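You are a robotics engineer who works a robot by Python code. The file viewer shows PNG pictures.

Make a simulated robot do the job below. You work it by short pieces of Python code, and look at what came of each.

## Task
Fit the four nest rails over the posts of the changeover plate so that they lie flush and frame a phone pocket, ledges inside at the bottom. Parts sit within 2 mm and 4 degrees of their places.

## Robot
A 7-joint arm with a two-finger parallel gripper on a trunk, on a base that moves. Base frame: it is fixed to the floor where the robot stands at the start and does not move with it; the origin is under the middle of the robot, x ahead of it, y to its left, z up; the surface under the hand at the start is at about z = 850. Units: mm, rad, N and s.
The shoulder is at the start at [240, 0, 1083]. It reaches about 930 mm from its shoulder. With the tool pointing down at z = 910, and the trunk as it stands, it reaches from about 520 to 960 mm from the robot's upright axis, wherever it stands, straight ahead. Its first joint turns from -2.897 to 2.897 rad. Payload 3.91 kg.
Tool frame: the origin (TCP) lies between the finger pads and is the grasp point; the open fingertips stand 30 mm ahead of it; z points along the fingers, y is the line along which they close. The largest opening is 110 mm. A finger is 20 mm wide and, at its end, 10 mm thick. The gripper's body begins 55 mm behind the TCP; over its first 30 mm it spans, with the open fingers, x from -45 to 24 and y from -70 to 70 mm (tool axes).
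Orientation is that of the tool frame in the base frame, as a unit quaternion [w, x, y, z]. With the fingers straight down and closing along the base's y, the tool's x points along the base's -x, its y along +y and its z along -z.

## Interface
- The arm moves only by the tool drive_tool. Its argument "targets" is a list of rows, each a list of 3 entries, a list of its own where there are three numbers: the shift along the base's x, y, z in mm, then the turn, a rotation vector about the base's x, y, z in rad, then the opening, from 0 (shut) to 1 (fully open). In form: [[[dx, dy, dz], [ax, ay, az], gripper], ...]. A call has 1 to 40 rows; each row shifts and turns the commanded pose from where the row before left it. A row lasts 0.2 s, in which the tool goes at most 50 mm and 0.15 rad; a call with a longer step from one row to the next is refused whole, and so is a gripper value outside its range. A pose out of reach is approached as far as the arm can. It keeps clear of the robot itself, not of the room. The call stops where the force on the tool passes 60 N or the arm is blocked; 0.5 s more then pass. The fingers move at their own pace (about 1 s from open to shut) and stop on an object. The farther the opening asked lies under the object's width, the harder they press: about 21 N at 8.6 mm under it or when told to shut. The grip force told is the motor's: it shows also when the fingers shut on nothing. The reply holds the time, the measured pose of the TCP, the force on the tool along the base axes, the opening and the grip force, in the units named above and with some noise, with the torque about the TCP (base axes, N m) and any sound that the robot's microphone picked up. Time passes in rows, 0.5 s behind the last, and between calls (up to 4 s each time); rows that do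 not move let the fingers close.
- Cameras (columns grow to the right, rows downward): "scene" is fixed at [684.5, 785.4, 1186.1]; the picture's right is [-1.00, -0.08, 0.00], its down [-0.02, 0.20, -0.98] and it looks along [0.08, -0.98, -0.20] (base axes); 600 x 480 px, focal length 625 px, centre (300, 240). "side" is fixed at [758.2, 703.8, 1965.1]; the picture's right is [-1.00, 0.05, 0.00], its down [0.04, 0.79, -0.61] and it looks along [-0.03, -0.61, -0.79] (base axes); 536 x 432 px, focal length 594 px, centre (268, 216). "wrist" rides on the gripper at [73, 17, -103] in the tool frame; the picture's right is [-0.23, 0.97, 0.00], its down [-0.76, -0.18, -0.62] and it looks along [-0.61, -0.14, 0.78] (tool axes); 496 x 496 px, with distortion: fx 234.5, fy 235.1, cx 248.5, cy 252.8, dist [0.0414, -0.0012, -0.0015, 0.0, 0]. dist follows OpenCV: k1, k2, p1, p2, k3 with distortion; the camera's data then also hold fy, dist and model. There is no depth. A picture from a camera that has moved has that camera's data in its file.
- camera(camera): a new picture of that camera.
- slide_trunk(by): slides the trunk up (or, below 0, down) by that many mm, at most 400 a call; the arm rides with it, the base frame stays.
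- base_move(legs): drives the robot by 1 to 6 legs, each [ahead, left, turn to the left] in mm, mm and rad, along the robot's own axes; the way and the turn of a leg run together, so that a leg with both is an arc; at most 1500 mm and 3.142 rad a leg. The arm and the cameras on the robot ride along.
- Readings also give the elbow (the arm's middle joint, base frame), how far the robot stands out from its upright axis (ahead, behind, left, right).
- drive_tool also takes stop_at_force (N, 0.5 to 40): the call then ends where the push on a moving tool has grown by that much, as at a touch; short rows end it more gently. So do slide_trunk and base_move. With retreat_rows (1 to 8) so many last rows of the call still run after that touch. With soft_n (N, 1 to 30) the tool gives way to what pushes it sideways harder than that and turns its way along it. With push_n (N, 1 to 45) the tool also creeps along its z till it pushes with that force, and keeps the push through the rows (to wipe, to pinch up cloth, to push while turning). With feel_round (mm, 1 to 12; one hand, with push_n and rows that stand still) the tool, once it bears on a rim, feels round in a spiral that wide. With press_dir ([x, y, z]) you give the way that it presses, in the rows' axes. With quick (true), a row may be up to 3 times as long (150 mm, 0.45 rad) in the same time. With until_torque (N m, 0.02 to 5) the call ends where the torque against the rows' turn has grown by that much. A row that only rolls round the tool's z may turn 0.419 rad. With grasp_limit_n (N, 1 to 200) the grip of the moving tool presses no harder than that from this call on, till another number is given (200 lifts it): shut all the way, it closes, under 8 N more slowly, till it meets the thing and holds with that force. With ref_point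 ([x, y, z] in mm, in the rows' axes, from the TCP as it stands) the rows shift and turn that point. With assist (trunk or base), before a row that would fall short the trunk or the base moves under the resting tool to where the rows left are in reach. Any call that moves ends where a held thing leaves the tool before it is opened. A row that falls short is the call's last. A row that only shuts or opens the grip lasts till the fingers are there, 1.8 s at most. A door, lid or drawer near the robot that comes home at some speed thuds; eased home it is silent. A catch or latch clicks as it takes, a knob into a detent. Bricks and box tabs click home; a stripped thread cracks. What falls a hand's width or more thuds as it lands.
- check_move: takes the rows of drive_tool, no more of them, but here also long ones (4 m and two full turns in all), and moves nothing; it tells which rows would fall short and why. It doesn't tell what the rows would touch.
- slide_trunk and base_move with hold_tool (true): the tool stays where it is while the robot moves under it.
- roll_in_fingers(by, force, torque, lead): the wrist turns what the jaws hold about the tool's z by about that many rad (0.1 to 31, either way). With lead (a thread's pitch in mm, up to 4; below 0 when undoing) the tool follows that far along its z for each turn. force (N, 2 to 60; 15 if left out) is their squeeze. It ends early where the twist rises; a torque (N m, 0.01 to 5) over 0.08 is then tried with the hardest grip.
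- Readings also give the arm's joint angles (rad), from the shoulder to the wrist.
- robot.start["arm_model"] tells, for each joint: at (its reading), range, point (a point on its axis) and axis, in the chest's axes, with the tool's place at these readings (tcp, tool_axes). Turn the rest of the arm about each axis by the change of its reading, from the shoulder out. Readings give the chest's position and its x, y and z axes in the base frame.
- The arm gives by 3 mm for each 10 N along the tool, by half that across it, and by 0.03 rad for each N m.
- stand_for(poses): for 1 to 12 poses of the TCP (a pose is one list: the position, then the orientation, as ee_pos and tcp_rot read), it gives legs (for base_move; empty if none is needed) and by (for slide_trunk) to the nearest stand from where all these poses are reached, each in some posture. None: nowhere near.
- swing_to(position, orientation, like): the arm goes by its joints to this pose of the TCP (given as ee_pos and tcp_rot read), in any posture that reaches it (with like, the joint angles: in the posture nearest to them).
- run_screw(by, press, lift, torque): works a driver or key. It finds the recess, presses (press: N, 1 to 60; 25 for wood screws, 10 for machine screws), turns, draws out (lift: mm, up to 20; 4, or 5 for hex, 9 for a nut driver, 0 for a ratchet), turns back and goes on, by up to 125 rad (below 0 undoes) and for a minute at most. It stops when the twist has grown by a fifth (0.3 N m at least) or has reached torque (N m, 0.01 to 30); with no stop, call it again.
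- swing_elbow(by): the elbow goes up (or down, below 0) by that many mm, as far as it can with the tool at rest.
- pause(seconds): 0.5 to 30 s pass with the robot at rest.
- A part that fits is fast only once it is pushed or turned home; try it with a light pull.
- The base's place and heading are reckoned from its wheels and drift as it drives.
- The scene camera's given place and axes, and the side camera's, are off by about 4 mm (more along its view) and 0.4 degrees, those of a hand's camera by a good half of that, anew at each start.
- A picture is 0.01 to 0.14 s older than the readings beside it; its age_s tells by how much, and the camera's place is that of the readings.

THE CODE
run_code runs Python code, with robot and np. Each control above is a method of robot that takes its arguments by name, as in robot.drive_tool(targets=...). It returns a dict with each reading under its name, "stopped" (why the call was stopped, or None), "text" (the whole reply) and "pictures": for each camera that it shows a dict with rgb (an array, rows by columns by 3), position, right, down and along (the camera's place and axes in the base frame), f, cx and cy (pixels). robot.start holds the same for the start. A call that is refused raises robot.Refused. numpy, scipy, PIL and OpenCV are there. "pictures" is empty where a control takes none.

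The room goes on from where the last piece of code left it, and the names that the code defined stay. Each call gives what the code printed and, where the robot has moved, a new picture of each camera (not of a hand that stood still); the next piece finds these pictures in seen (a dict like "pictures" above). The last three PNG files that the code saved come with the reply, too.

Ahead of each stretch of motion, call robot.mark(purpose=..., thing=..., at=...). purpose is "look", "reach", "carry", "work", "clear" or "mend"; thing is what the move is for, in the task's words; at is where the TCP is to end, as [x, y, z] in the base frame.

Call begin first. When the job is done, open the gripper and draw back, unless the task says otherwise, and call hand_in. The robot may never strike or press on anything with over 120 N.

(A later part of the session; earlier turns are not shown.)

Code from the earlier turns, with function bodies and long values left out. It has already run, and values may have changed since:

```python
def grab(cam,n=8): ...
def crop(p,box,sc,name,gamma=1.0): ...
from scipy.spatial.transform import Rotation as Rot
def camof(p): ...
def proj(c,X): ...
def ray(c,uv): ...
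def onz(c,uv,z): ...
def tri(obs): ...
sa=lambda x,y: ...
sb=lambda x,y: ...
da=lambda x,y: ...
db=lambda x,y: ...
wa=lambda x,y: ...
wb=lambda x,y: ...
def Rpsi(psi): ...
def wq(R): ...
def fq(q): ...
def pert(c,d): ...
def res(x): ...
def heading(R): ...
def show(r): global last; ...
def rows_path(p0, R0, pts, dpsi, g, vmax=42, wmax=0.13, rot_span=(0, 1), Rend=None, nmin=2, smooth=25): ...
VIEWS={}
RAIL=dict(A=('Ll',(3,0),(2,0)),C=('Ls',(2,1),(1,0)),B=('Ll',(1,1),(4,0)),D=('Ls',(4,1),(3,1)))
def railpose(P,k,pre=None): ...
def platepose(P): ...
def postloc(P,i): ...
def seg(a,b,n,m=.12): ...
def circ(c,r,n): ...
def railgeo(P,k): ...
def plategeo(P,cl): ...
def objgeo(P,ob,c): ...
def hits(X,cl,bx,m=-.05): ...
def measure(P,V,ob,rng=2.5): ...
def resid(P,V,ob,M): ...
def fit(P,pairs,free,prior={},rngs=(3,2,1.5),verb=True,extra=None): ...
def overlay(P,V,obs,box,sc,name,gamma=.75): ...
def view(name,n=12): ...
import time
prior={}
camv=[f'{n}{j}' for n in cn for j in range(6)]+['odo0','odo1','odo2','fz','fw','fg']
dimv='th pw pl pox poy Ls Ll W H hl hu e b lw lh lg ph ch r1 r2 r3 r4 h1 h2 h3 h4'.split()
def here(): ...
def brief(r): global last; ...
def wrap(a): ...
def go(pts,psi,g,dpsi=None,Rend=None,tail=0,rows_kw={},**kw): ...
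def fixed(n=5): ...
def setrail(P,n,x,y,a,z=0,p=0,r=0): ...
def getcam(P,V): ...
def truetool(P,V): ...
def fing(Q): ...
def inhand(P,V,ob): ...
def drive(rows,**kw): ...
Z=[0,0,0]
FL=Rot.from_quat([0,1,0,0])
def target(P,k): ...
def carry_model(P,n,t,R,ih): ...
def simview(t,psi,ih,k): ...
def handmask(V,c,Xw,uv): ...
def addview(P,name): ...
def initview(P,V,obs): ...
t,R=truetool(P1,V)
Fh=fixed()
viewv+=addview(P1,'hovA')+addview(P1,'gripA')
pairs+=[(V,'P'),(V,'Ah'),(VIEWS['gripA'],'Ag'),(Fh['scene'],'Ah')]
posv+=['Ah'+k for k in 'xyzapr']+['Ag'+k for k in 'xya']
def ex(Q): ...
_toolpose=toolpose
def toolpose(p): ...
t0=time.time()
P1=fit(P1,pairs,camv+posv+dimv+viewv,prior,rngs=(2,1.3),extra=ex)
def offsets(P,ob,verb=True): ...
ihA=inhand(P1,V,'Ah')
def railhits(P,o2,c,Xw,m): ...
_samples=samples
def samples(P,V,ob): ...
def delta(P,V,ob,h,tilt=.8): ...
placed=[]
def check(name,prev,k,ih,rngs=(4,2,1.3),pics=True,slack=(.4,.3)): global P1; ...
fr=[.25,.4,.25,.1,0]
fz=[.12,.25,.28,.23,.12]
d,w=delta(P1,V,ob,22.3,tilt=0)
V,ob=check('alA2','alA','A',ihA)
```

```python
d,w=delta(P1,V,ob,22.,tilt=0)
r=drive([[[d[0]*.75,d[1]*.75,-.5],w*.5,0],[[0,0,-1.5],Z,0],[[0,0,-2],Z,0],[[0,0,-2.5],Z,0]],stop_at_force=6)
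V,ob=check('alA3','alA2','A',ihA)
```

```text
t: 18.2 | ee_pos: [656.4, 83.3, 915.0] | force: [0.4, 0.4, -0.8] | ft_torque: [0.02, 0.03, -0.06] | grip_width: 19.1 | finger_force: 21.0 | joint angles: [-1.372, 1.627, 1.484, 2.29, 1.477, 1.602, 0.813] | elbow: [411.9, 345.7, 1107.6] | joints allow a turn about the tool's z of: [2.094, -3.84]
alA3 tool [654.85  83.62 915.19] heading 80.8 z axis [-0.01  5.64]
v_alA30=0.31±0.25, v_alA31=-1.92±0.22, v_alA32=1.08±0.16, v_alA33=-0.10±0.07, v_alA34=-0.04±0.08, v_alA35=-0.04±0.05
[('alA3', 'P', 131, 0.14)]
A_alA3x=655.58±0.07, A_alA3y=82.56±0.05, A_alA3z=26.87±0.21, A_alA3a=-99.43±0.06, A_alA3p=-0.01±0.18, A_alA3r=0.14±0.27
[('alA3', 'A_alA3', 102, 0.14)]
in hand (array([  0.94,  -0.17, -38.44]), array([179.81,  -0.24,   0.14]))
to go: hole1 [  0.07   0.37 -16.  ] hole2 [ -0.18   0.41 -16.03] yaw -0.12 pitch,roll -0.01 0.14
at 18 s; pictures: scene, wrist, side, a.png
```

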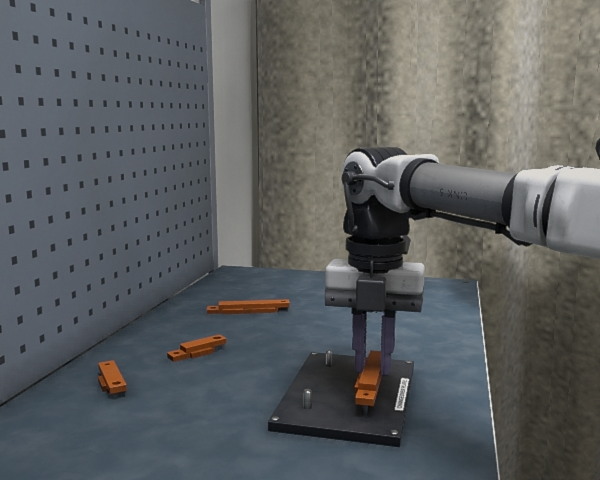

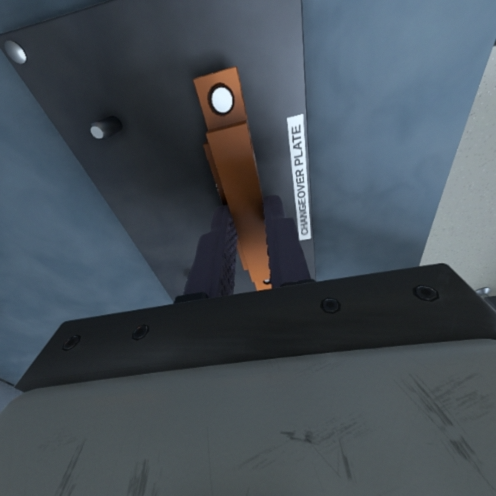

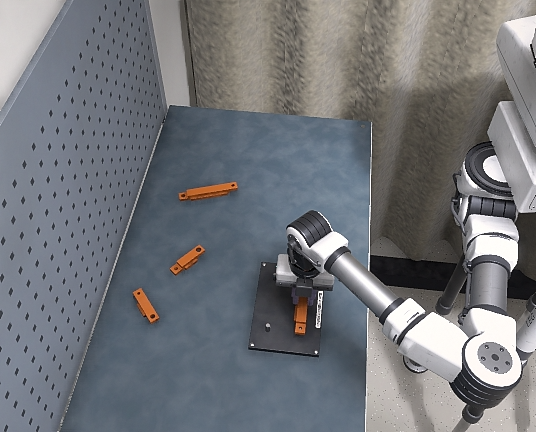

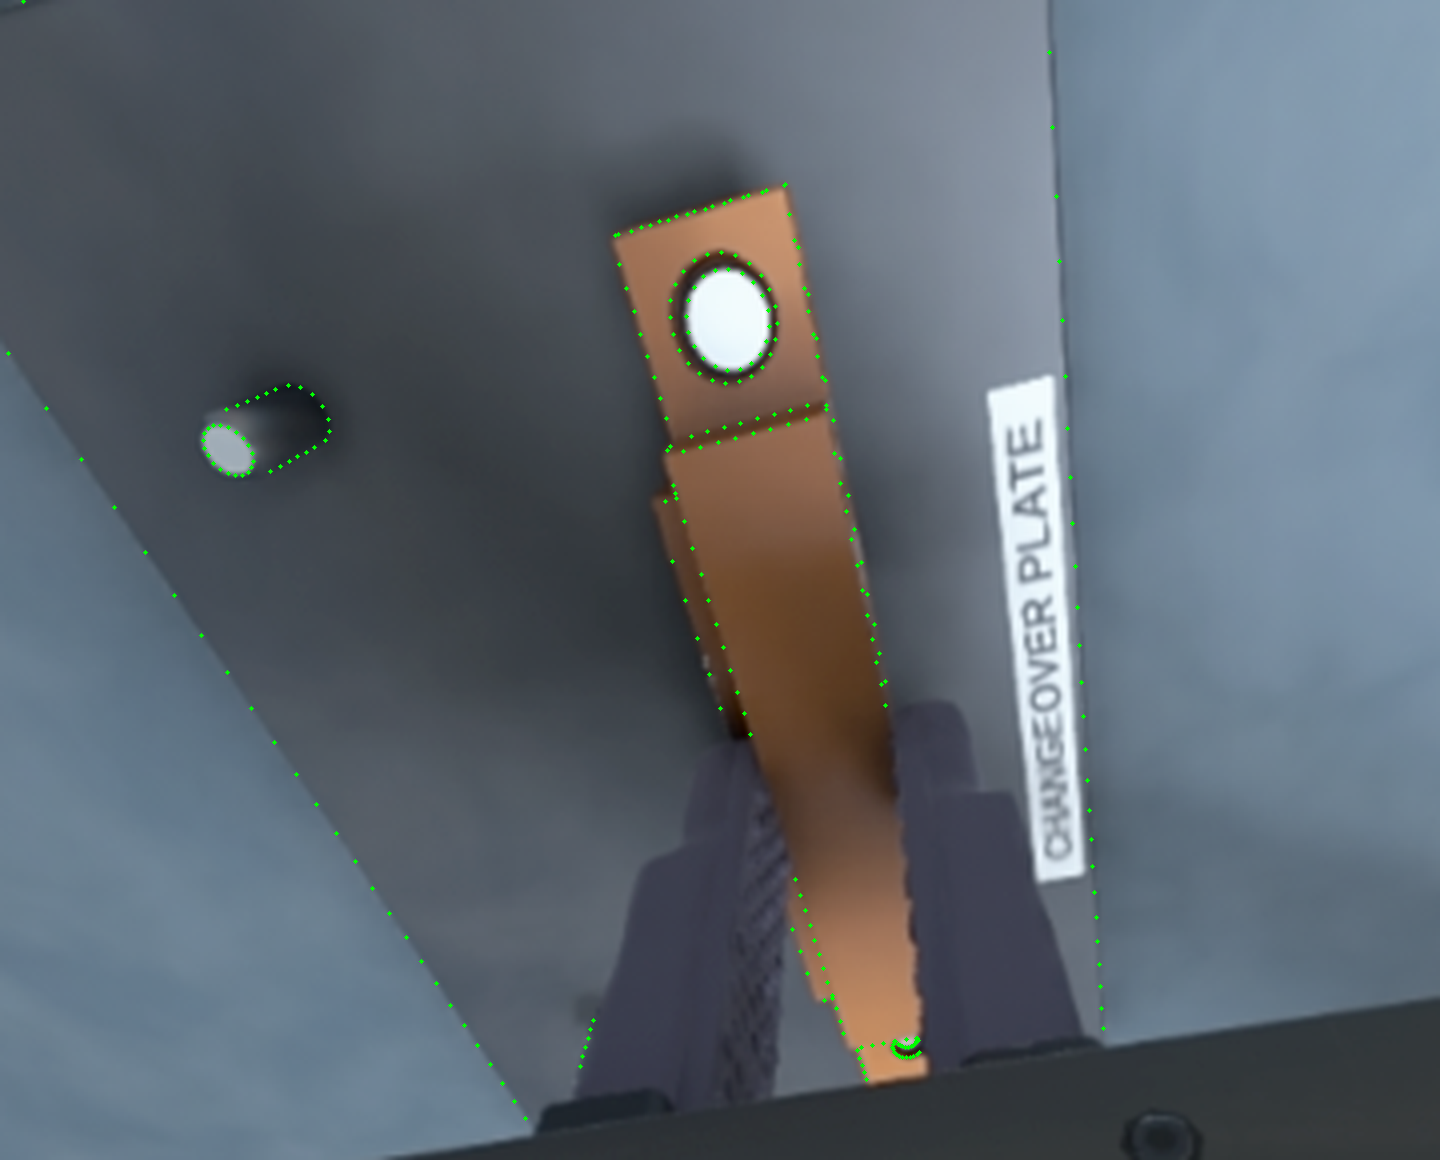

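```python
robot.mark(purpose='work',thing='first long nest rail',at=[655.5,83,899])
r=drive([[[0,.1,-5],Z,0],[[0,.1,-5],Z,0],[[0,0,-4],Z,0],[[0,0,-2],Z,0],[[0,0,-1.5],Z,0],[[0,0,-1.5],Z,0]],stop_at_force=8)
V,ob=check('inA','alA3','A',ihA)
```

```text
t: 20.0 | ee_pos: [656.0, 83.9, 899.9] | force: [-0.2, 0.8, 0.6] | ft_torque: [0.05, -0.03, -0.05] | grip_width: 19.1 | finger_force: 21.5 | joint angles: [-1.374, 1.613, 1.522, 2.293, 1.513, 1.583, 0.812] | elbow: [407.3, 344.6, 1102.2] | joints allow a turn about the tool's z of: [2.094, -3.84] | stopped in row 6: the force on the tool changed by as much as was asked; the commanded pose now lies on the row's line, as far along as the tool got
inA tool [655.31  82.43 900.25] heading 80.97 z axis [1.51 5.85]
v_inA0=-0.19±0.23, v_inA1=-0.92±0.23, v_inA2=1.18±0.18, v_inA3=-0.03±0.09, v_inA4=0.01±0.08, v_inA5=-0.12±0.06
[('inA', 'P', 113, 0.15)]
A_inAx=655.48±0.08, A_inAy=82.47±0.06, A_inAz=12.02±0.22, A_inAa=-99.38±0.08, A_inAp=0.01±0.23, A_inAr=0.19±0.27
[('inA', 'A_inA', 95, 0.26)]
in hand (array([  0.87,  -0.21, -38.45]), array([179.78,  -0.3 ,   0.17]))
to go: hole1 [ 0.22  0.45 -1.18] hole2 [-0.14  0.51 -1.16] yaw -0.17 pitch,roll 0.01 0.19
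at 20 s; pictures: scene, wrist, side, a.png
```

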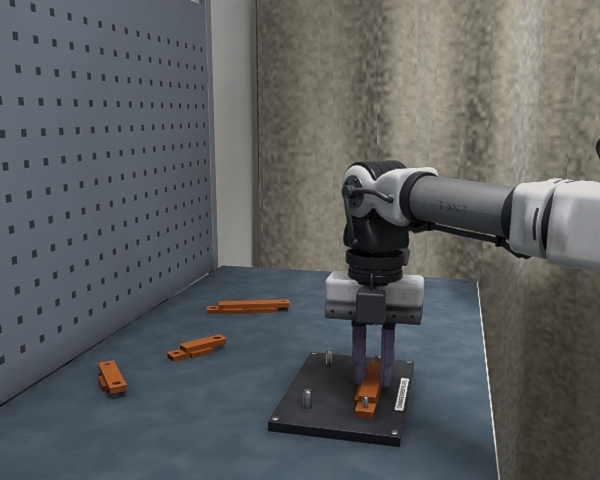

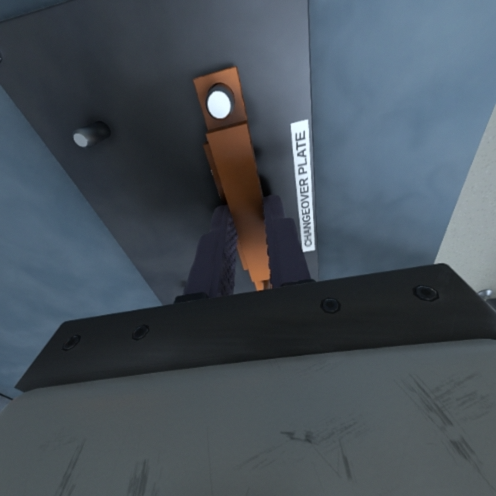

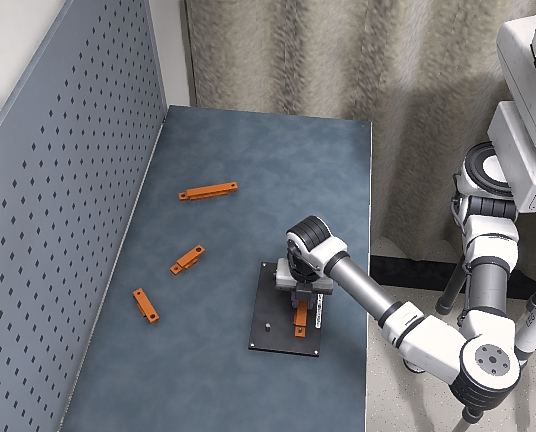

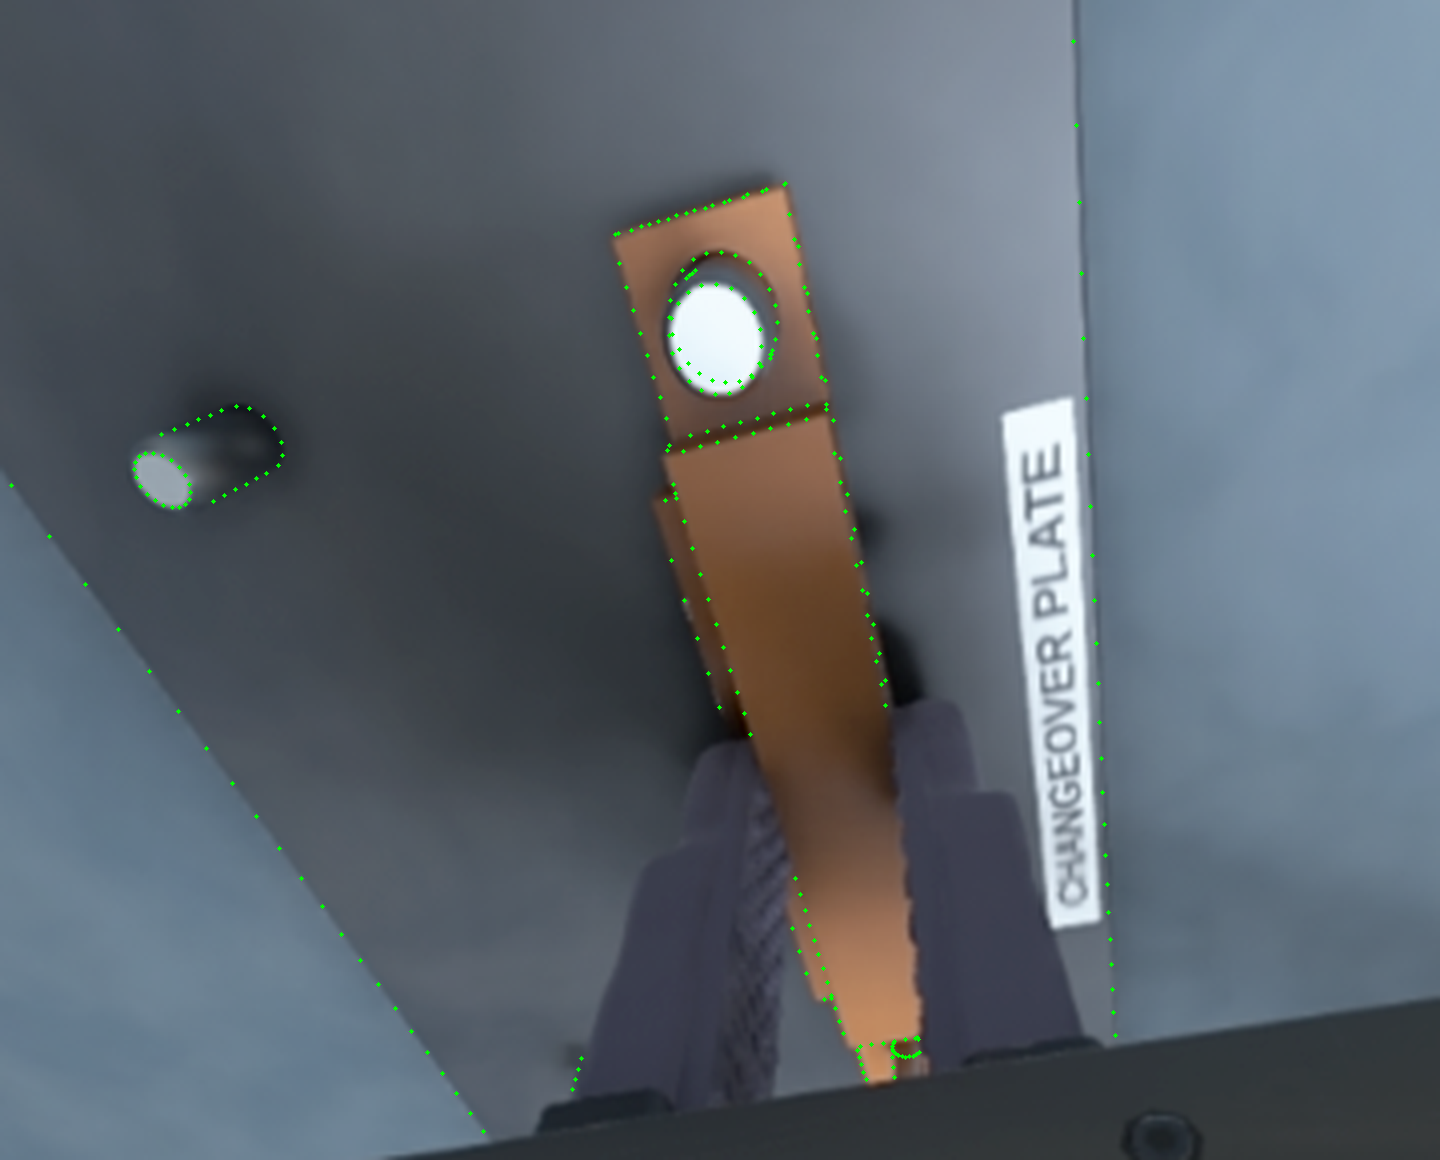

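```python
r=drive([[[0,0,-2],Z,0],[[0,0,-2],Z,0]])
V,ob=check('inA2','inA','A',ihA,pics=False)
F=fixed(); overlay(P1,F['scene'],[ob,'P'],(325,345,415,430),10,'b.png'); crop(F['scene'],(325,345,415,430),10,'a.png',.6)
```

```text
t: 20.5 | ee_pos: [656.0, 83.9, 899.9] | force: [-4.0, 2.5, 10.6] | ft_torque: [-0.05, 0.06, -0.04] | grip_width: 19.1 | finger_force: 20.5 | joint angles: [-1.372, 1.611, 1.524, 2.293, 1.515, 1.583, 0.81] | elbow: [407.3, 344.6, 1102.2] | joints allow a turn about the tool's z of: [2.094, -3.84]
inA2 tool [655.24  82.41 900.18] heading 80.97 z axis [2.87 5.74]
v_inA20=-0.15±0.24, v_inA21=-0.90±0.23, v_inA22=1.29±0.18, v_inA23=-0.03±0.09, v_inA24=0.02±0.08, v_inA25=-0.14±0.06
[('inA2', 'P', 113, 0.12)]
A_inA2x=655.48±0.08, A_inA2y=82.49±0.06, A_inA2z=12.07±0.21, A_inA2a=-99.42±0.08, A_inA2p=0.01±0.22, A_inA2r=0.25±0.27
[('inA2', 'A_inA2', 95, 0.24)]
in hand (array([  0.87,  -0.19, -38.44]), array([179.75,  -0.31,   0.15]))
to go: hole1 [ 0.18  0.44 -1.22] hole2 [-0.1   0.49 -1.21] yaw -0.13 pitch,roll 0.01 0.25
at 21 s; pictures: scene, wrist, side, b.png, a.png
```

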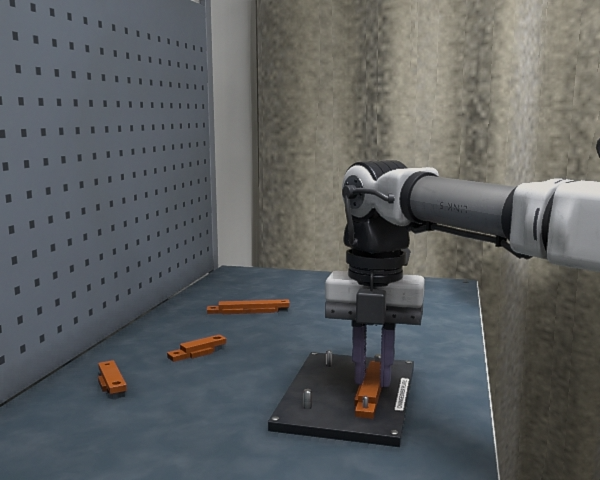

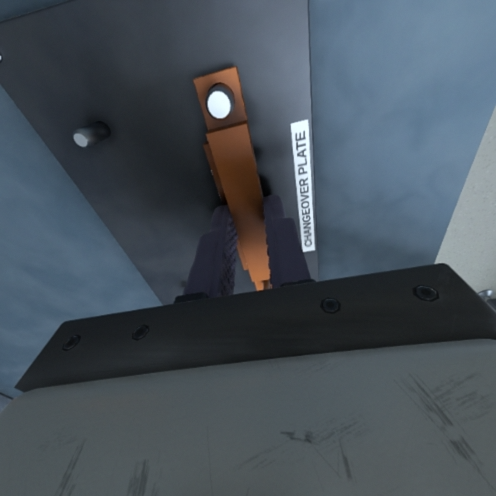

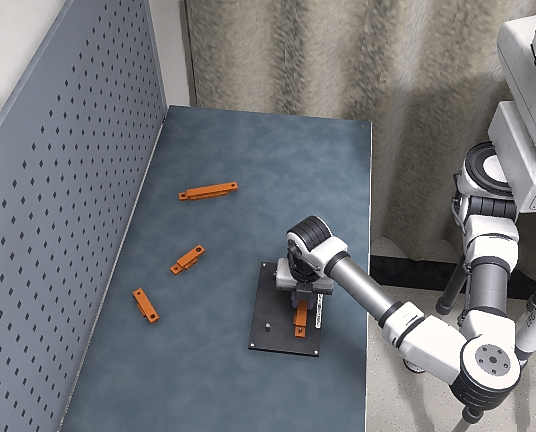

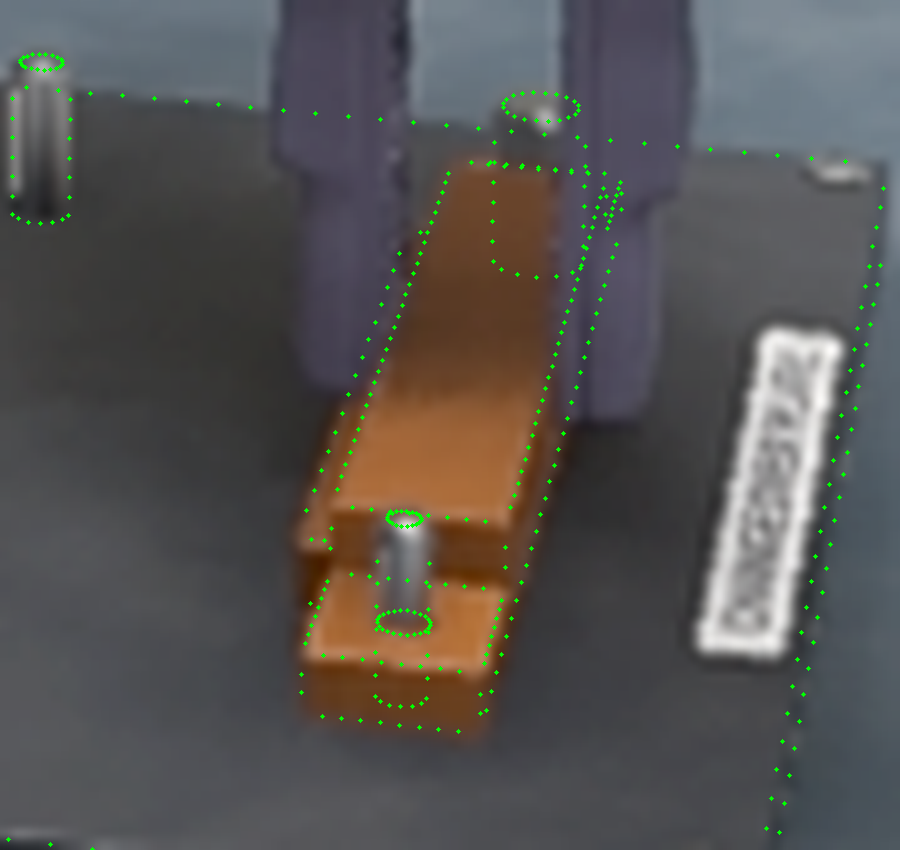

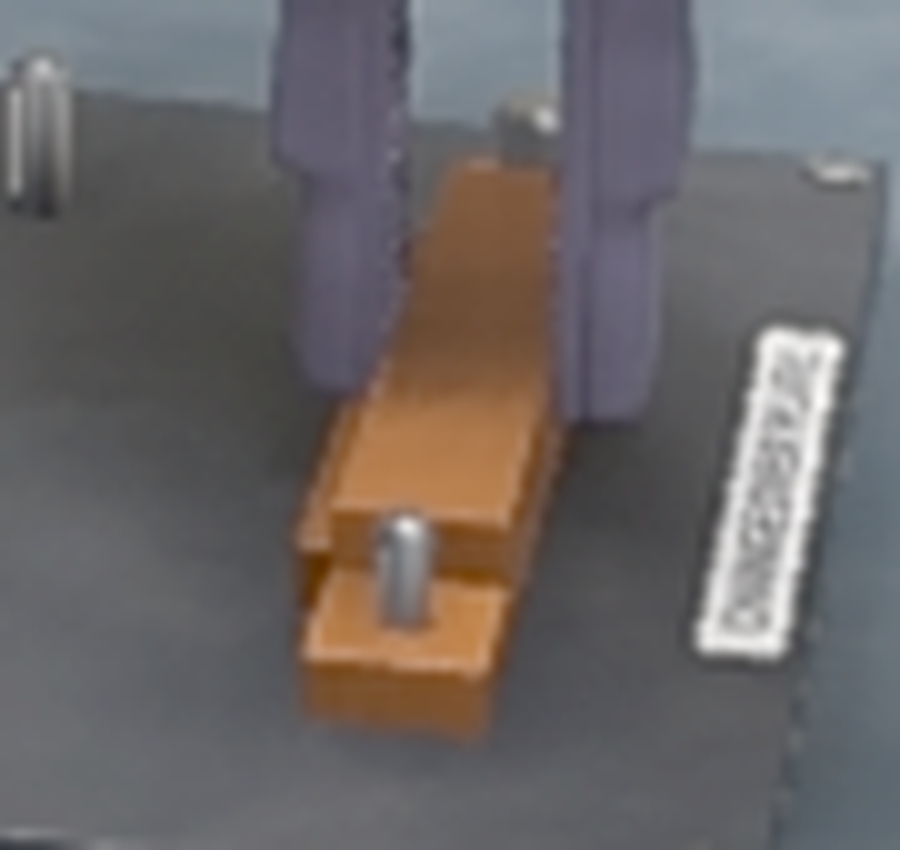

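```python
tA,aA=target(P1,'A'); setrail(P1,'Ap',tA[0],tA[1],aA,12.0); placed=['Ap']
robot.mark(purpose='clear',thing='first long nest rail',at=[655.5,83,940])
r=drive([[[0,0,3],Z,0],[Z,Z,.36]])
tg=np.array([P1['Cx'],P1['Cy'],905.])
robot.mark(purpose='reach',thing='first short nest rail',at=[tg[0],tg[1],889.5])
t,R=here()
r=go([t+[0,0,48],[tg[0]-10,tg[1]+5,942],tg],P1['Ca'],.36,rows_kw=dict(vmax=40,smooth=22,rot_span=(.1,.9)))
V=view('preC'); overlay(P1,V,['C'],(130,0,370,310),4,'a.png')
```

```text
t: 21.5 | ee_pos: [656.8, 82.1, 900.3] | force: [-0.8, 0.4, 0.6] | ft_torque: [0.0, 0.0, -0.01] | grip_width: 39.2 | finger_force: 0.1 | joint angles: [-1.368, 1.611, 1.525, 2.292, 1.515, 1.581, 0.808] | elbow: [411.0, 347.3, 1099.3] | joints allow a turn about the tool's z of: [2.094, -3.84]
t: 24.2 | ee_pos: [901.6, -49.9, 905.1] | force: [0.0, 0.9, -0.4] | ft_torque: [0.03, 0.01, 0.0] | grip_width: 39.2 | finger_force: 0.0 | joint angles: [-0.606, 1.618, 1.56, 1.384, 1.524, 1.592, 1.644] | elbow: [620.3, 180.0, 1102.7] | joints allow a turn about the tool's z of: [1.222, -4.887]
preC tool [900.92 -48.73 905.34] heading 41.26 z axis [-4.59  1.1 ]
at 24 s; pictures: scene, wrist, side, a.png
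```

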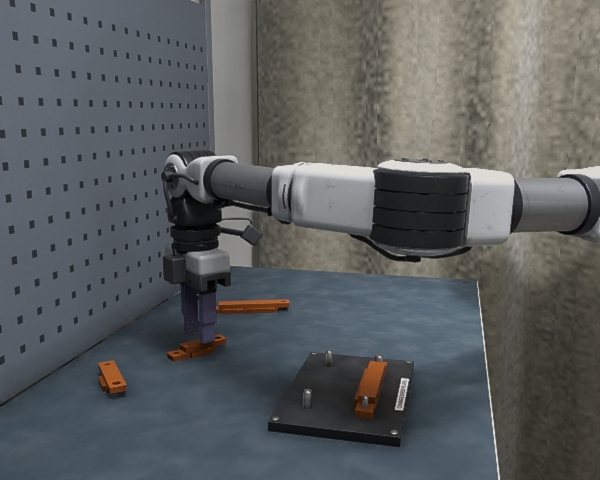

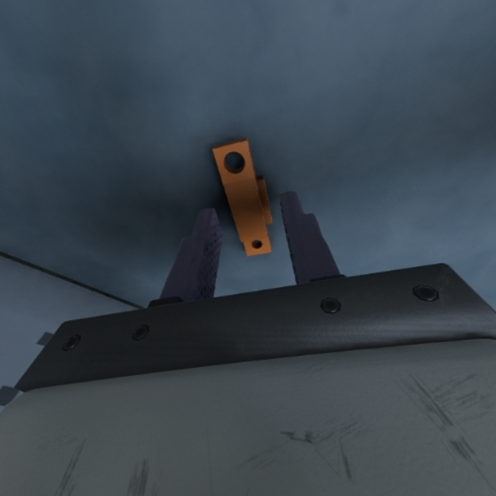

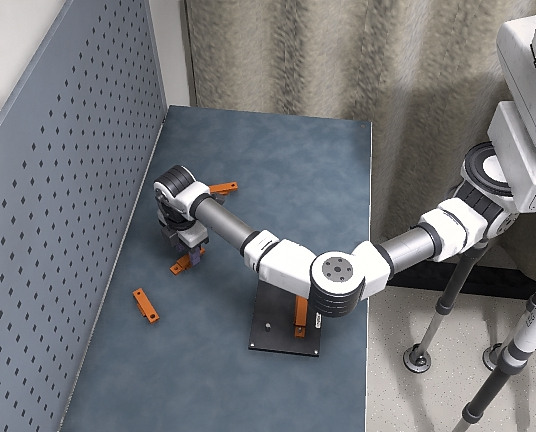

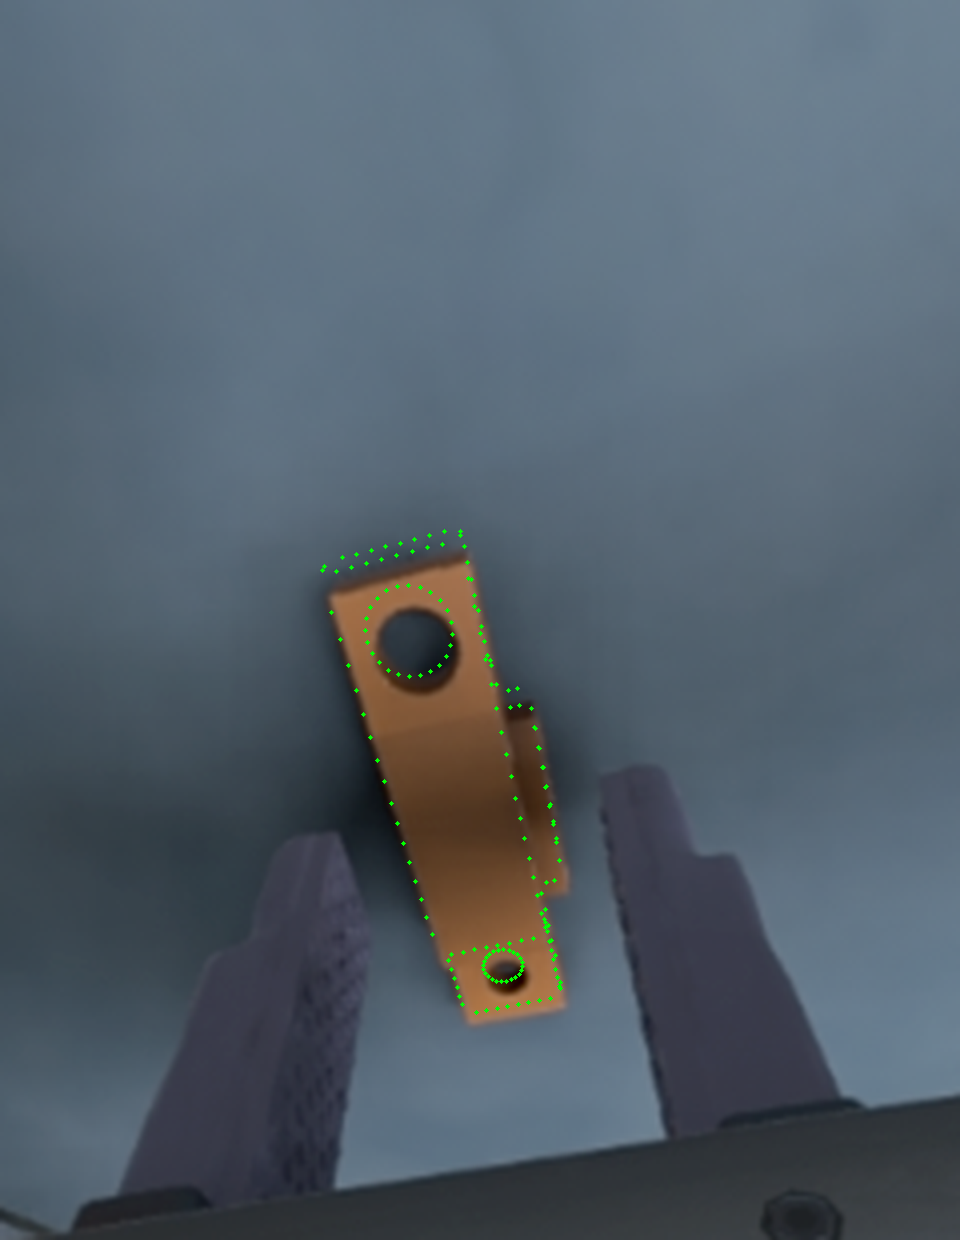

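```python
def locate(V,k,uv1,uv2):
    # uv1, uv2: pixels of the rail's first and second hole
    global P1
    ob=k+'_'+V['name']; c=getcam(P1,V); h=[onz(c,[uv],P1['zt']+(P1['H'] if RAIL[k][j][1] else P1['hl']))[0] for j,uv in((1,uv1),(2,uv2))]
    d=h[1]-h[0]; m=(h[0]+h[1])/2; setrail(P1,ob,m[0],m[1],np.degrees(np.arctan2(d[1],d[0])))
    P1=fit(P1,[(V,ob)],[ob+s for s in 'xyzapr'],{ob+'p':(0,.15),ob+'r':(0,.15),ob+'z':(0,1.5)})
    ih=inhand(P1,V,ob); print('rel. to hand',ih); return ob,ih
V=VIEWS['preC']; ob,ih=locate(V,'C',(130+419/4,650/4),(130+508/4,977/4))
Q=fit(P1,[(V,ob)],['h1','h2','W','e','lw'],prior,rngs=(1.5,))
overlay(P1,V,[ob],(190,120,310,270),7,'a.png')
```

```text
C_preCx=904.62±0.17, C_preCy=-48.57±0.11, C_preCz=0.39±0.36, C_preCa=41.12±0.10, C_preCp=0.04±0.14, C_preCr=0.02±0.15
[('preC', 'C_preC', 113, 0.19)]
rel. to hand (array([  3.03,  -2.54, -53.96]), array([-0.14, -0.11, -0.2 ]))
h1=4.01±0.10, h2=6.12±0.07, W=19.85±0.12, e=9.75±0.19, lw=5.02±0.15
[('preC', 'C_preC', 113, 0.1)]
at 24 s; pictures: a.png
```

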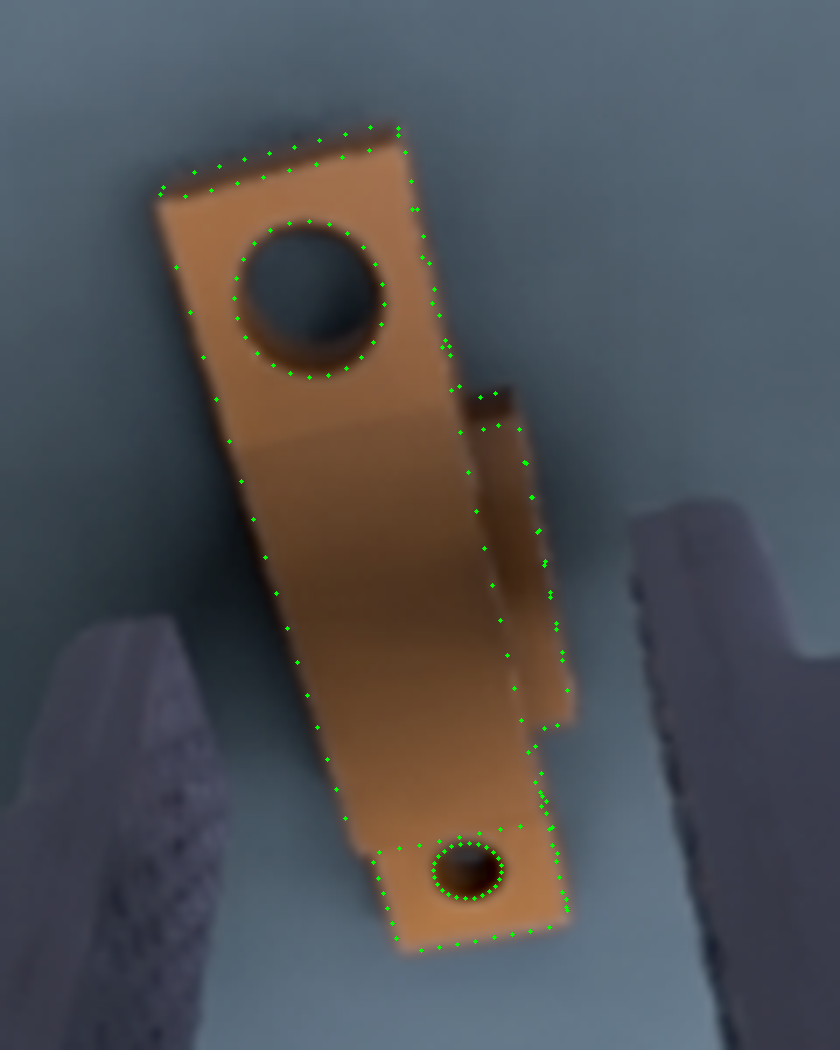

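```python
P1['h1']=4.05
def refit_hand(V,k,ih,slack=(2,.4),rngs=(4,2,1.3)):
    global P1
    ob=k+'_'+V['name']; t,R=truetool(P1,V); carry_model(P1,ob,t,R,ih)
    def ex2(Q):
        a=inhand(Q,V,ob); return np.r_[(a[0]-ih[0])/slack[0],wrap(a[1]-ih[1])/np.array([1,.4,.4])/slack[1]]
    P1=fit(P1,[(V,ob)],[ob+s for s in 'xyzapr'],{},rngs=rngs,extra=ex2)
    M=measure(P1,V,ob,1.5); ok=len(M['I'])>60 and np.median(abs(resid(P1,V,ob,M)))<.35
    o=inhand(P1,V,ob); print('rel. to hand',o,ok); return ob,o,ok
def grasp(V,k,ih,yaw0=0):
    t,R=toolpose(V); Rl=R*FL.inv(); d=Rl.apply(ih[0]-[0,0,-38.4]); w=np.array([0,0,np.radians(wrap(ih[1][0]-yaw0))])
    drive([[d*[.6,.6,.3],w*.6,.28],[d*[.4,.4,.45],w*.4,.28],[d*[0,0,.25],Z,.28]])
    V2=view('at'+k,8); ob,o,ok=refit_hand(V2,k,(np.array([0,0,-38.4]),np.array([yaw0,ih[1][1],ih[1][2]])))
    if ok and -39.8<o[0][2]<-37.7 and abs(o[0][1])<2.5:
        drive([[Z,Z,0]]); V2=view('grip'+k); o[0][1]=-.1; ob,o,ok=refit_hand(V2,k,o)
    overlay(P1,V2,[ob],(160,50,320,305),5,'a.png'); return o
ihC=grasp(V,'C',ih)
```

```text
t: 25.2 | ee_pos: [903.9, -48.1, 889.4] | force: [-0.1, -0.7, 0.0] | ft_torque: [-0.02, -0.01, 0.0] | grip_width: 31.2 | finger_force: 0.0 | joint angles: [-0.602, 1.599, 1.578, 1.372, 1.539, 1.573, 1.653] | elbow: [622.1, 175.3, 1098.6] | joints allow a turn about the tool's z of: [1.222, -4.712]
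atC tool [903.61 -48.86 890.59] heading 41.39 z axis [-3.89 -1.64]
C_atCx=904.32±0.13, C_atCy=-50.31±0.08, C_atCz=1.29±0.26, C_atCa=41.26±0.09, C_atCp=0.16±0.14, C_atCr=-0.12±0.16
[('atC', 'C_atC', 116, 0.14)]
rel. to hand (array([ -0.27,  -1.61, -38.33]), array([-0.12, -0.07, -0.2 ])) True
t: 26.0 | ee_pos: [903.9, -48.3, 889.6] | force: [-0.8, 0.2, 1.1] | mean force: [0.02, 0.01, 0.16] | ft_torque: [0.01, -0.06, -0.01] | grip_width: 18.9 | finger_force: 20.6 | joint angles: [-0.602, 1.599, 1.578, 1.372, 1.539, 1.573, 1.653] | elbow: [622.1, 175.3, 1098.6] | joints allow a turn about the tool's z of: [1.222, -4.712]
gripC tool [903.61 -48.94 890.79] heading 41.38 z axis [-3.93 -1.34]
C_gripCx=903.42±0.14, C_gripCy=-49.18±0.09, C_gripCz=0.94±0.28, C_gripCa=41.34±0.09, C_gripCp=0.17±0.15, C_gripCr=-0.10±0.16
[('gripC', 'C_gripC', 95, 0.11)]
rel. to hand (array([ -0.15,  -0.12, -38.89]), array([-0.04, -0.05, -0.19])) True
at 26 s; pictures: scene, wrist, side, a.png
```

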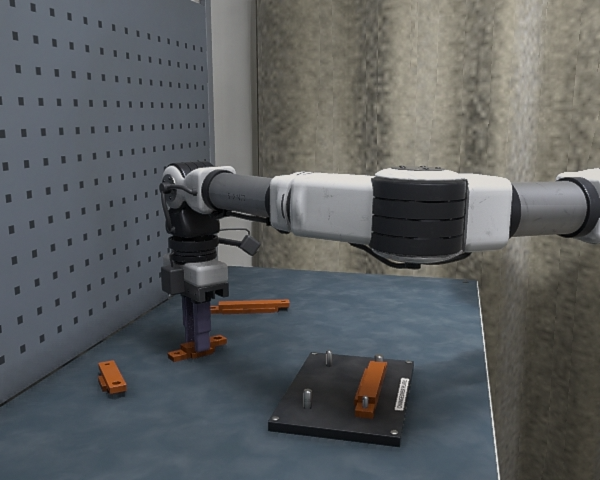

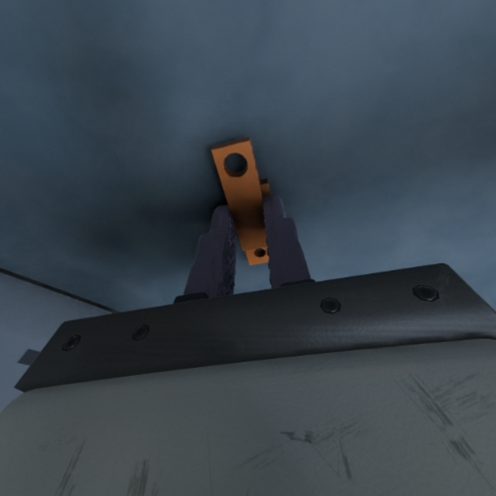

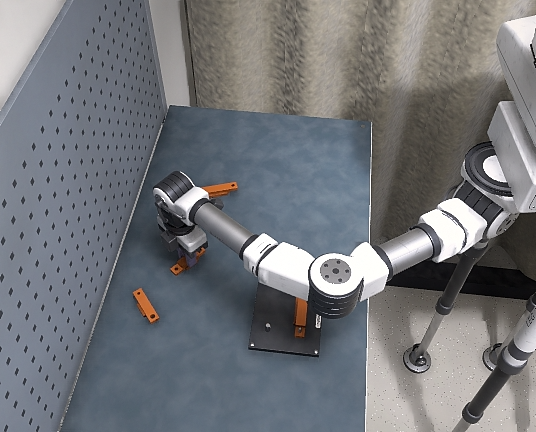

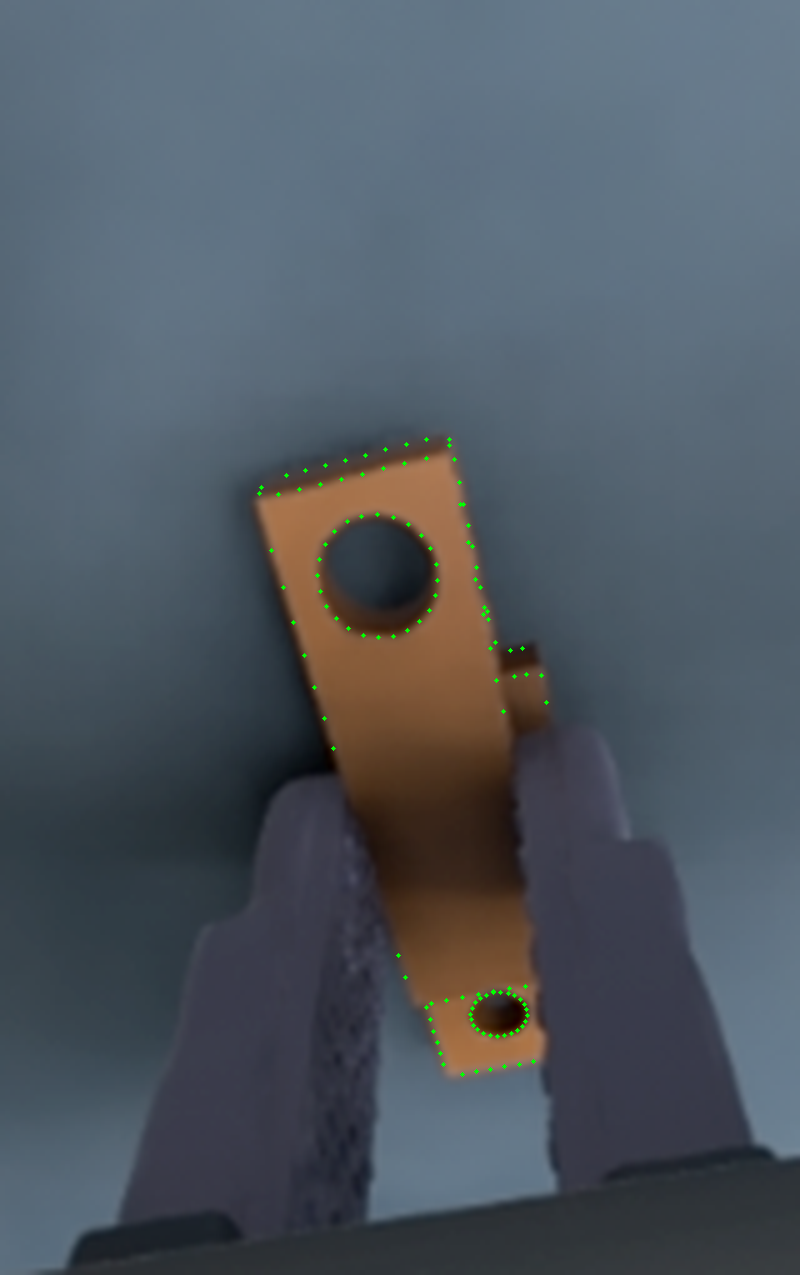

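```python
def place_pose(k,ih,h):
    tt,a=target(P1,k); Rl=Rot.from_euler('z',a,degrees=True)*Rot.from_euler('ZYX',ih[1],degrees=True).inv()
    return tt+[0,0,h]-Rl.apply(ih[0]),Rl*FL
tg,Rg=place_pose('C',ihC,35)
robot.mark(purpose='carry',thing='first short nest rail',at=(tg-[0,0,35]).tolist())
t,R=here()
r=go([t+[-3,0,55],[tg[0]+15,tg[1]-5,956],tg],None,0,Rend=Rg,rows_kw=dict(vmax=40,smooth=22))
V,ob=check('hovC','inA2','C',ihC,rngs=(7,4,2,1.3))
overlay(P1,V,[ob,'P','Ap'],(100,0,496,310),4,'a.png')
```

```text
t: 28.2 | ee_pos: [679.3, 15.0, 935.3] | force: [-0.3, -0.4, -1.0] | ft_torque: [-0.01, -0.01, -0.01] | grip_width: 18.9 | finger_force: 21.0 | joint angles: [-1.154, 1.613, 1.422, 2.238, 1.449, 1.662, 2.22] | elbow: [484.5, 314.6, 1103.0] | joints allow a turn about the tool's z of: [0.698, -5.236]
hovC tool [679.59  14.53 934.65] heading -9.73 z axis [3.05 2.21]
v_hovC0=-1.21±0.30, v_hovC1=-1.11±0.36, v_hovC2=1.16±0.19, v_hovC3=-0.02±0.09, v_hovC4=0.02±0.08, v_hovC5=-0.04±0.05
[('hovC', 'P', 127, 0.12)]
C_hovCx=678.20±0.13, C_hovCy=13.41±0.09, C_hovCz=46.04±0.26, C_hovCa=-9.88±0.10, C_hovCp=-0.17±0.19, C_hovCr=0.01±0.28
[('hovC', 'C_hovC', 91, 0.16)]
in hand (array([ -0.23,  -0.07, -38.79]), array([-0.11, -0.04, -0.12]))
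to go: hole1 [ -0.5    2.98 -35.09] hole2 [ -0.43   3.35 -35.29] yaw 0.33 pitch,roll -0.17 0.01
at 28 s; pictures: scene, wrist, side, a.png
```

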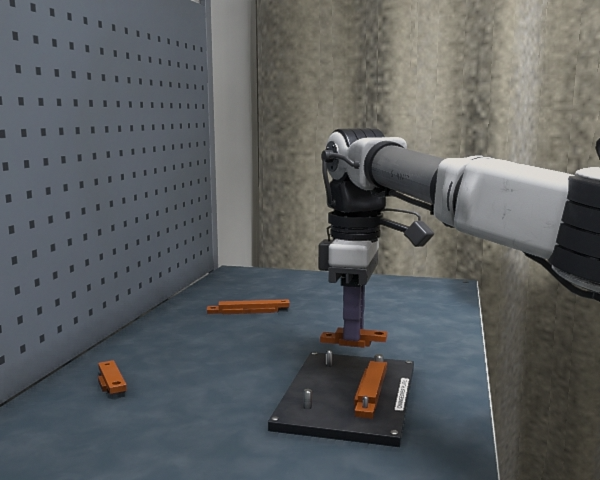

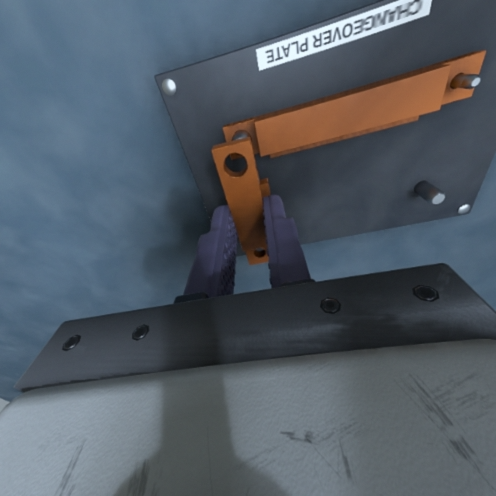

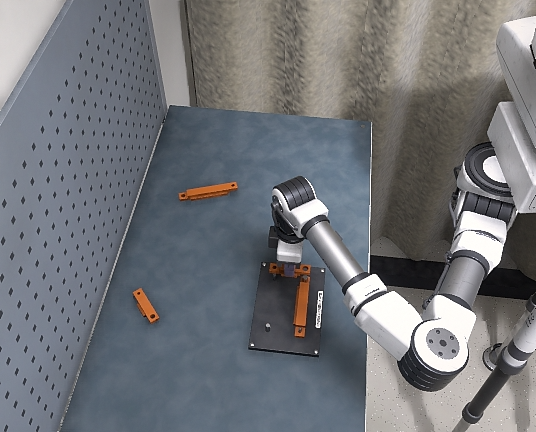

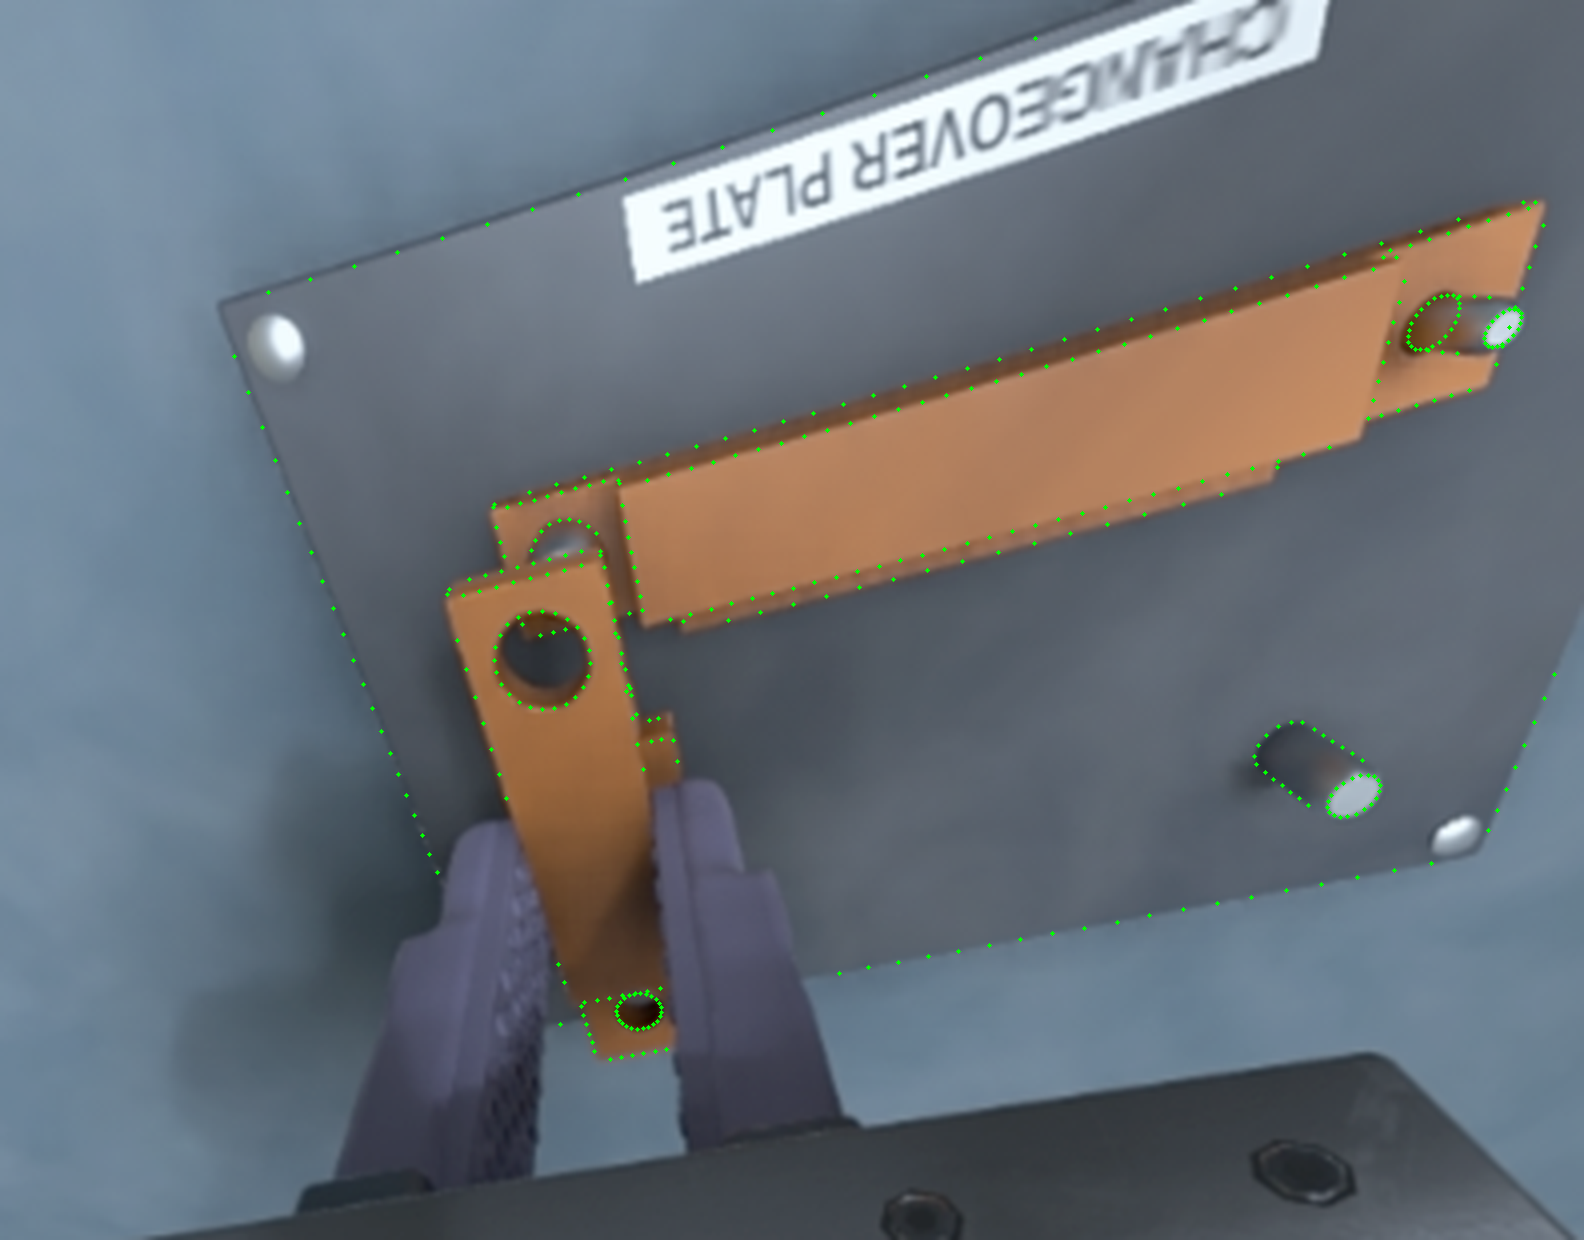

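```python
d,w=delta(P1,V,ob,24,tilt=0); print(d,w*1000)
r=drive([[d*[.55,.55,.4],w*.45,0],[d*[.35,.35,.4],w*.3,0],[d*[0,0,.2],Z,0]],stop_at_force=5)
V,ob=check('alC','hovC','C',ihC); overlay(P1,V,[ob,'P'],(100,0,496,310),4,'a.png')
```

```text
[ -0.46   3.16 -11.19] [-0.   -0.    5.73]
t: 29.2 | ee_pos: [680.2, 17.6, 922.6] | force: [0.3, -0.6, -0.7] | ft_torque: [-0.03, 0.02, -0.02] | grip_width: 18.9 | finger_force: 21.1 | joint angles: [-1.164, 1.599, 1.454, 2.243, 1.48, 1.648, 2.229] | elbow: [478.2, 316.7, 1096.4] | joints allow a turn about the tool's z of: [0.698, -5.236]
alC tool [678.44  18.82 922.57] heading -9.57 z axis [0.79 3.06]
v_alC0=-0.81±0.25, v_alC1=-1.46±0.31, v_alC2=0.17±0.16, v_alC3=-0.05±0.09, v_alC4=-0.01±0.08, v_alC5=-0.06±0.04
[('alC', 'P', 136, 0.12)]
C_alCx=677.42±0.15, C_alCy=17.27±0.09, C_alCz=33.03±0.27, C_alCa=-9.74±0.10, C_alCp=-0.08±0.19, C_alCr=-0.01±0.28
[('alC', 'C_alC', 88, 0.16)]
in hand (array([ -0.26,  -0.1 , -38.73]), array([-0.11, -0.04, -0.15]))
to go: hole1 [  0.3   -0.8  -22.13] hole2 [  0.34  -0.59 -22.23] yaw 0.19 pitch,roll -0.08 -0.01
at 29 s; pictures: scene, wrist, side, a.png
```

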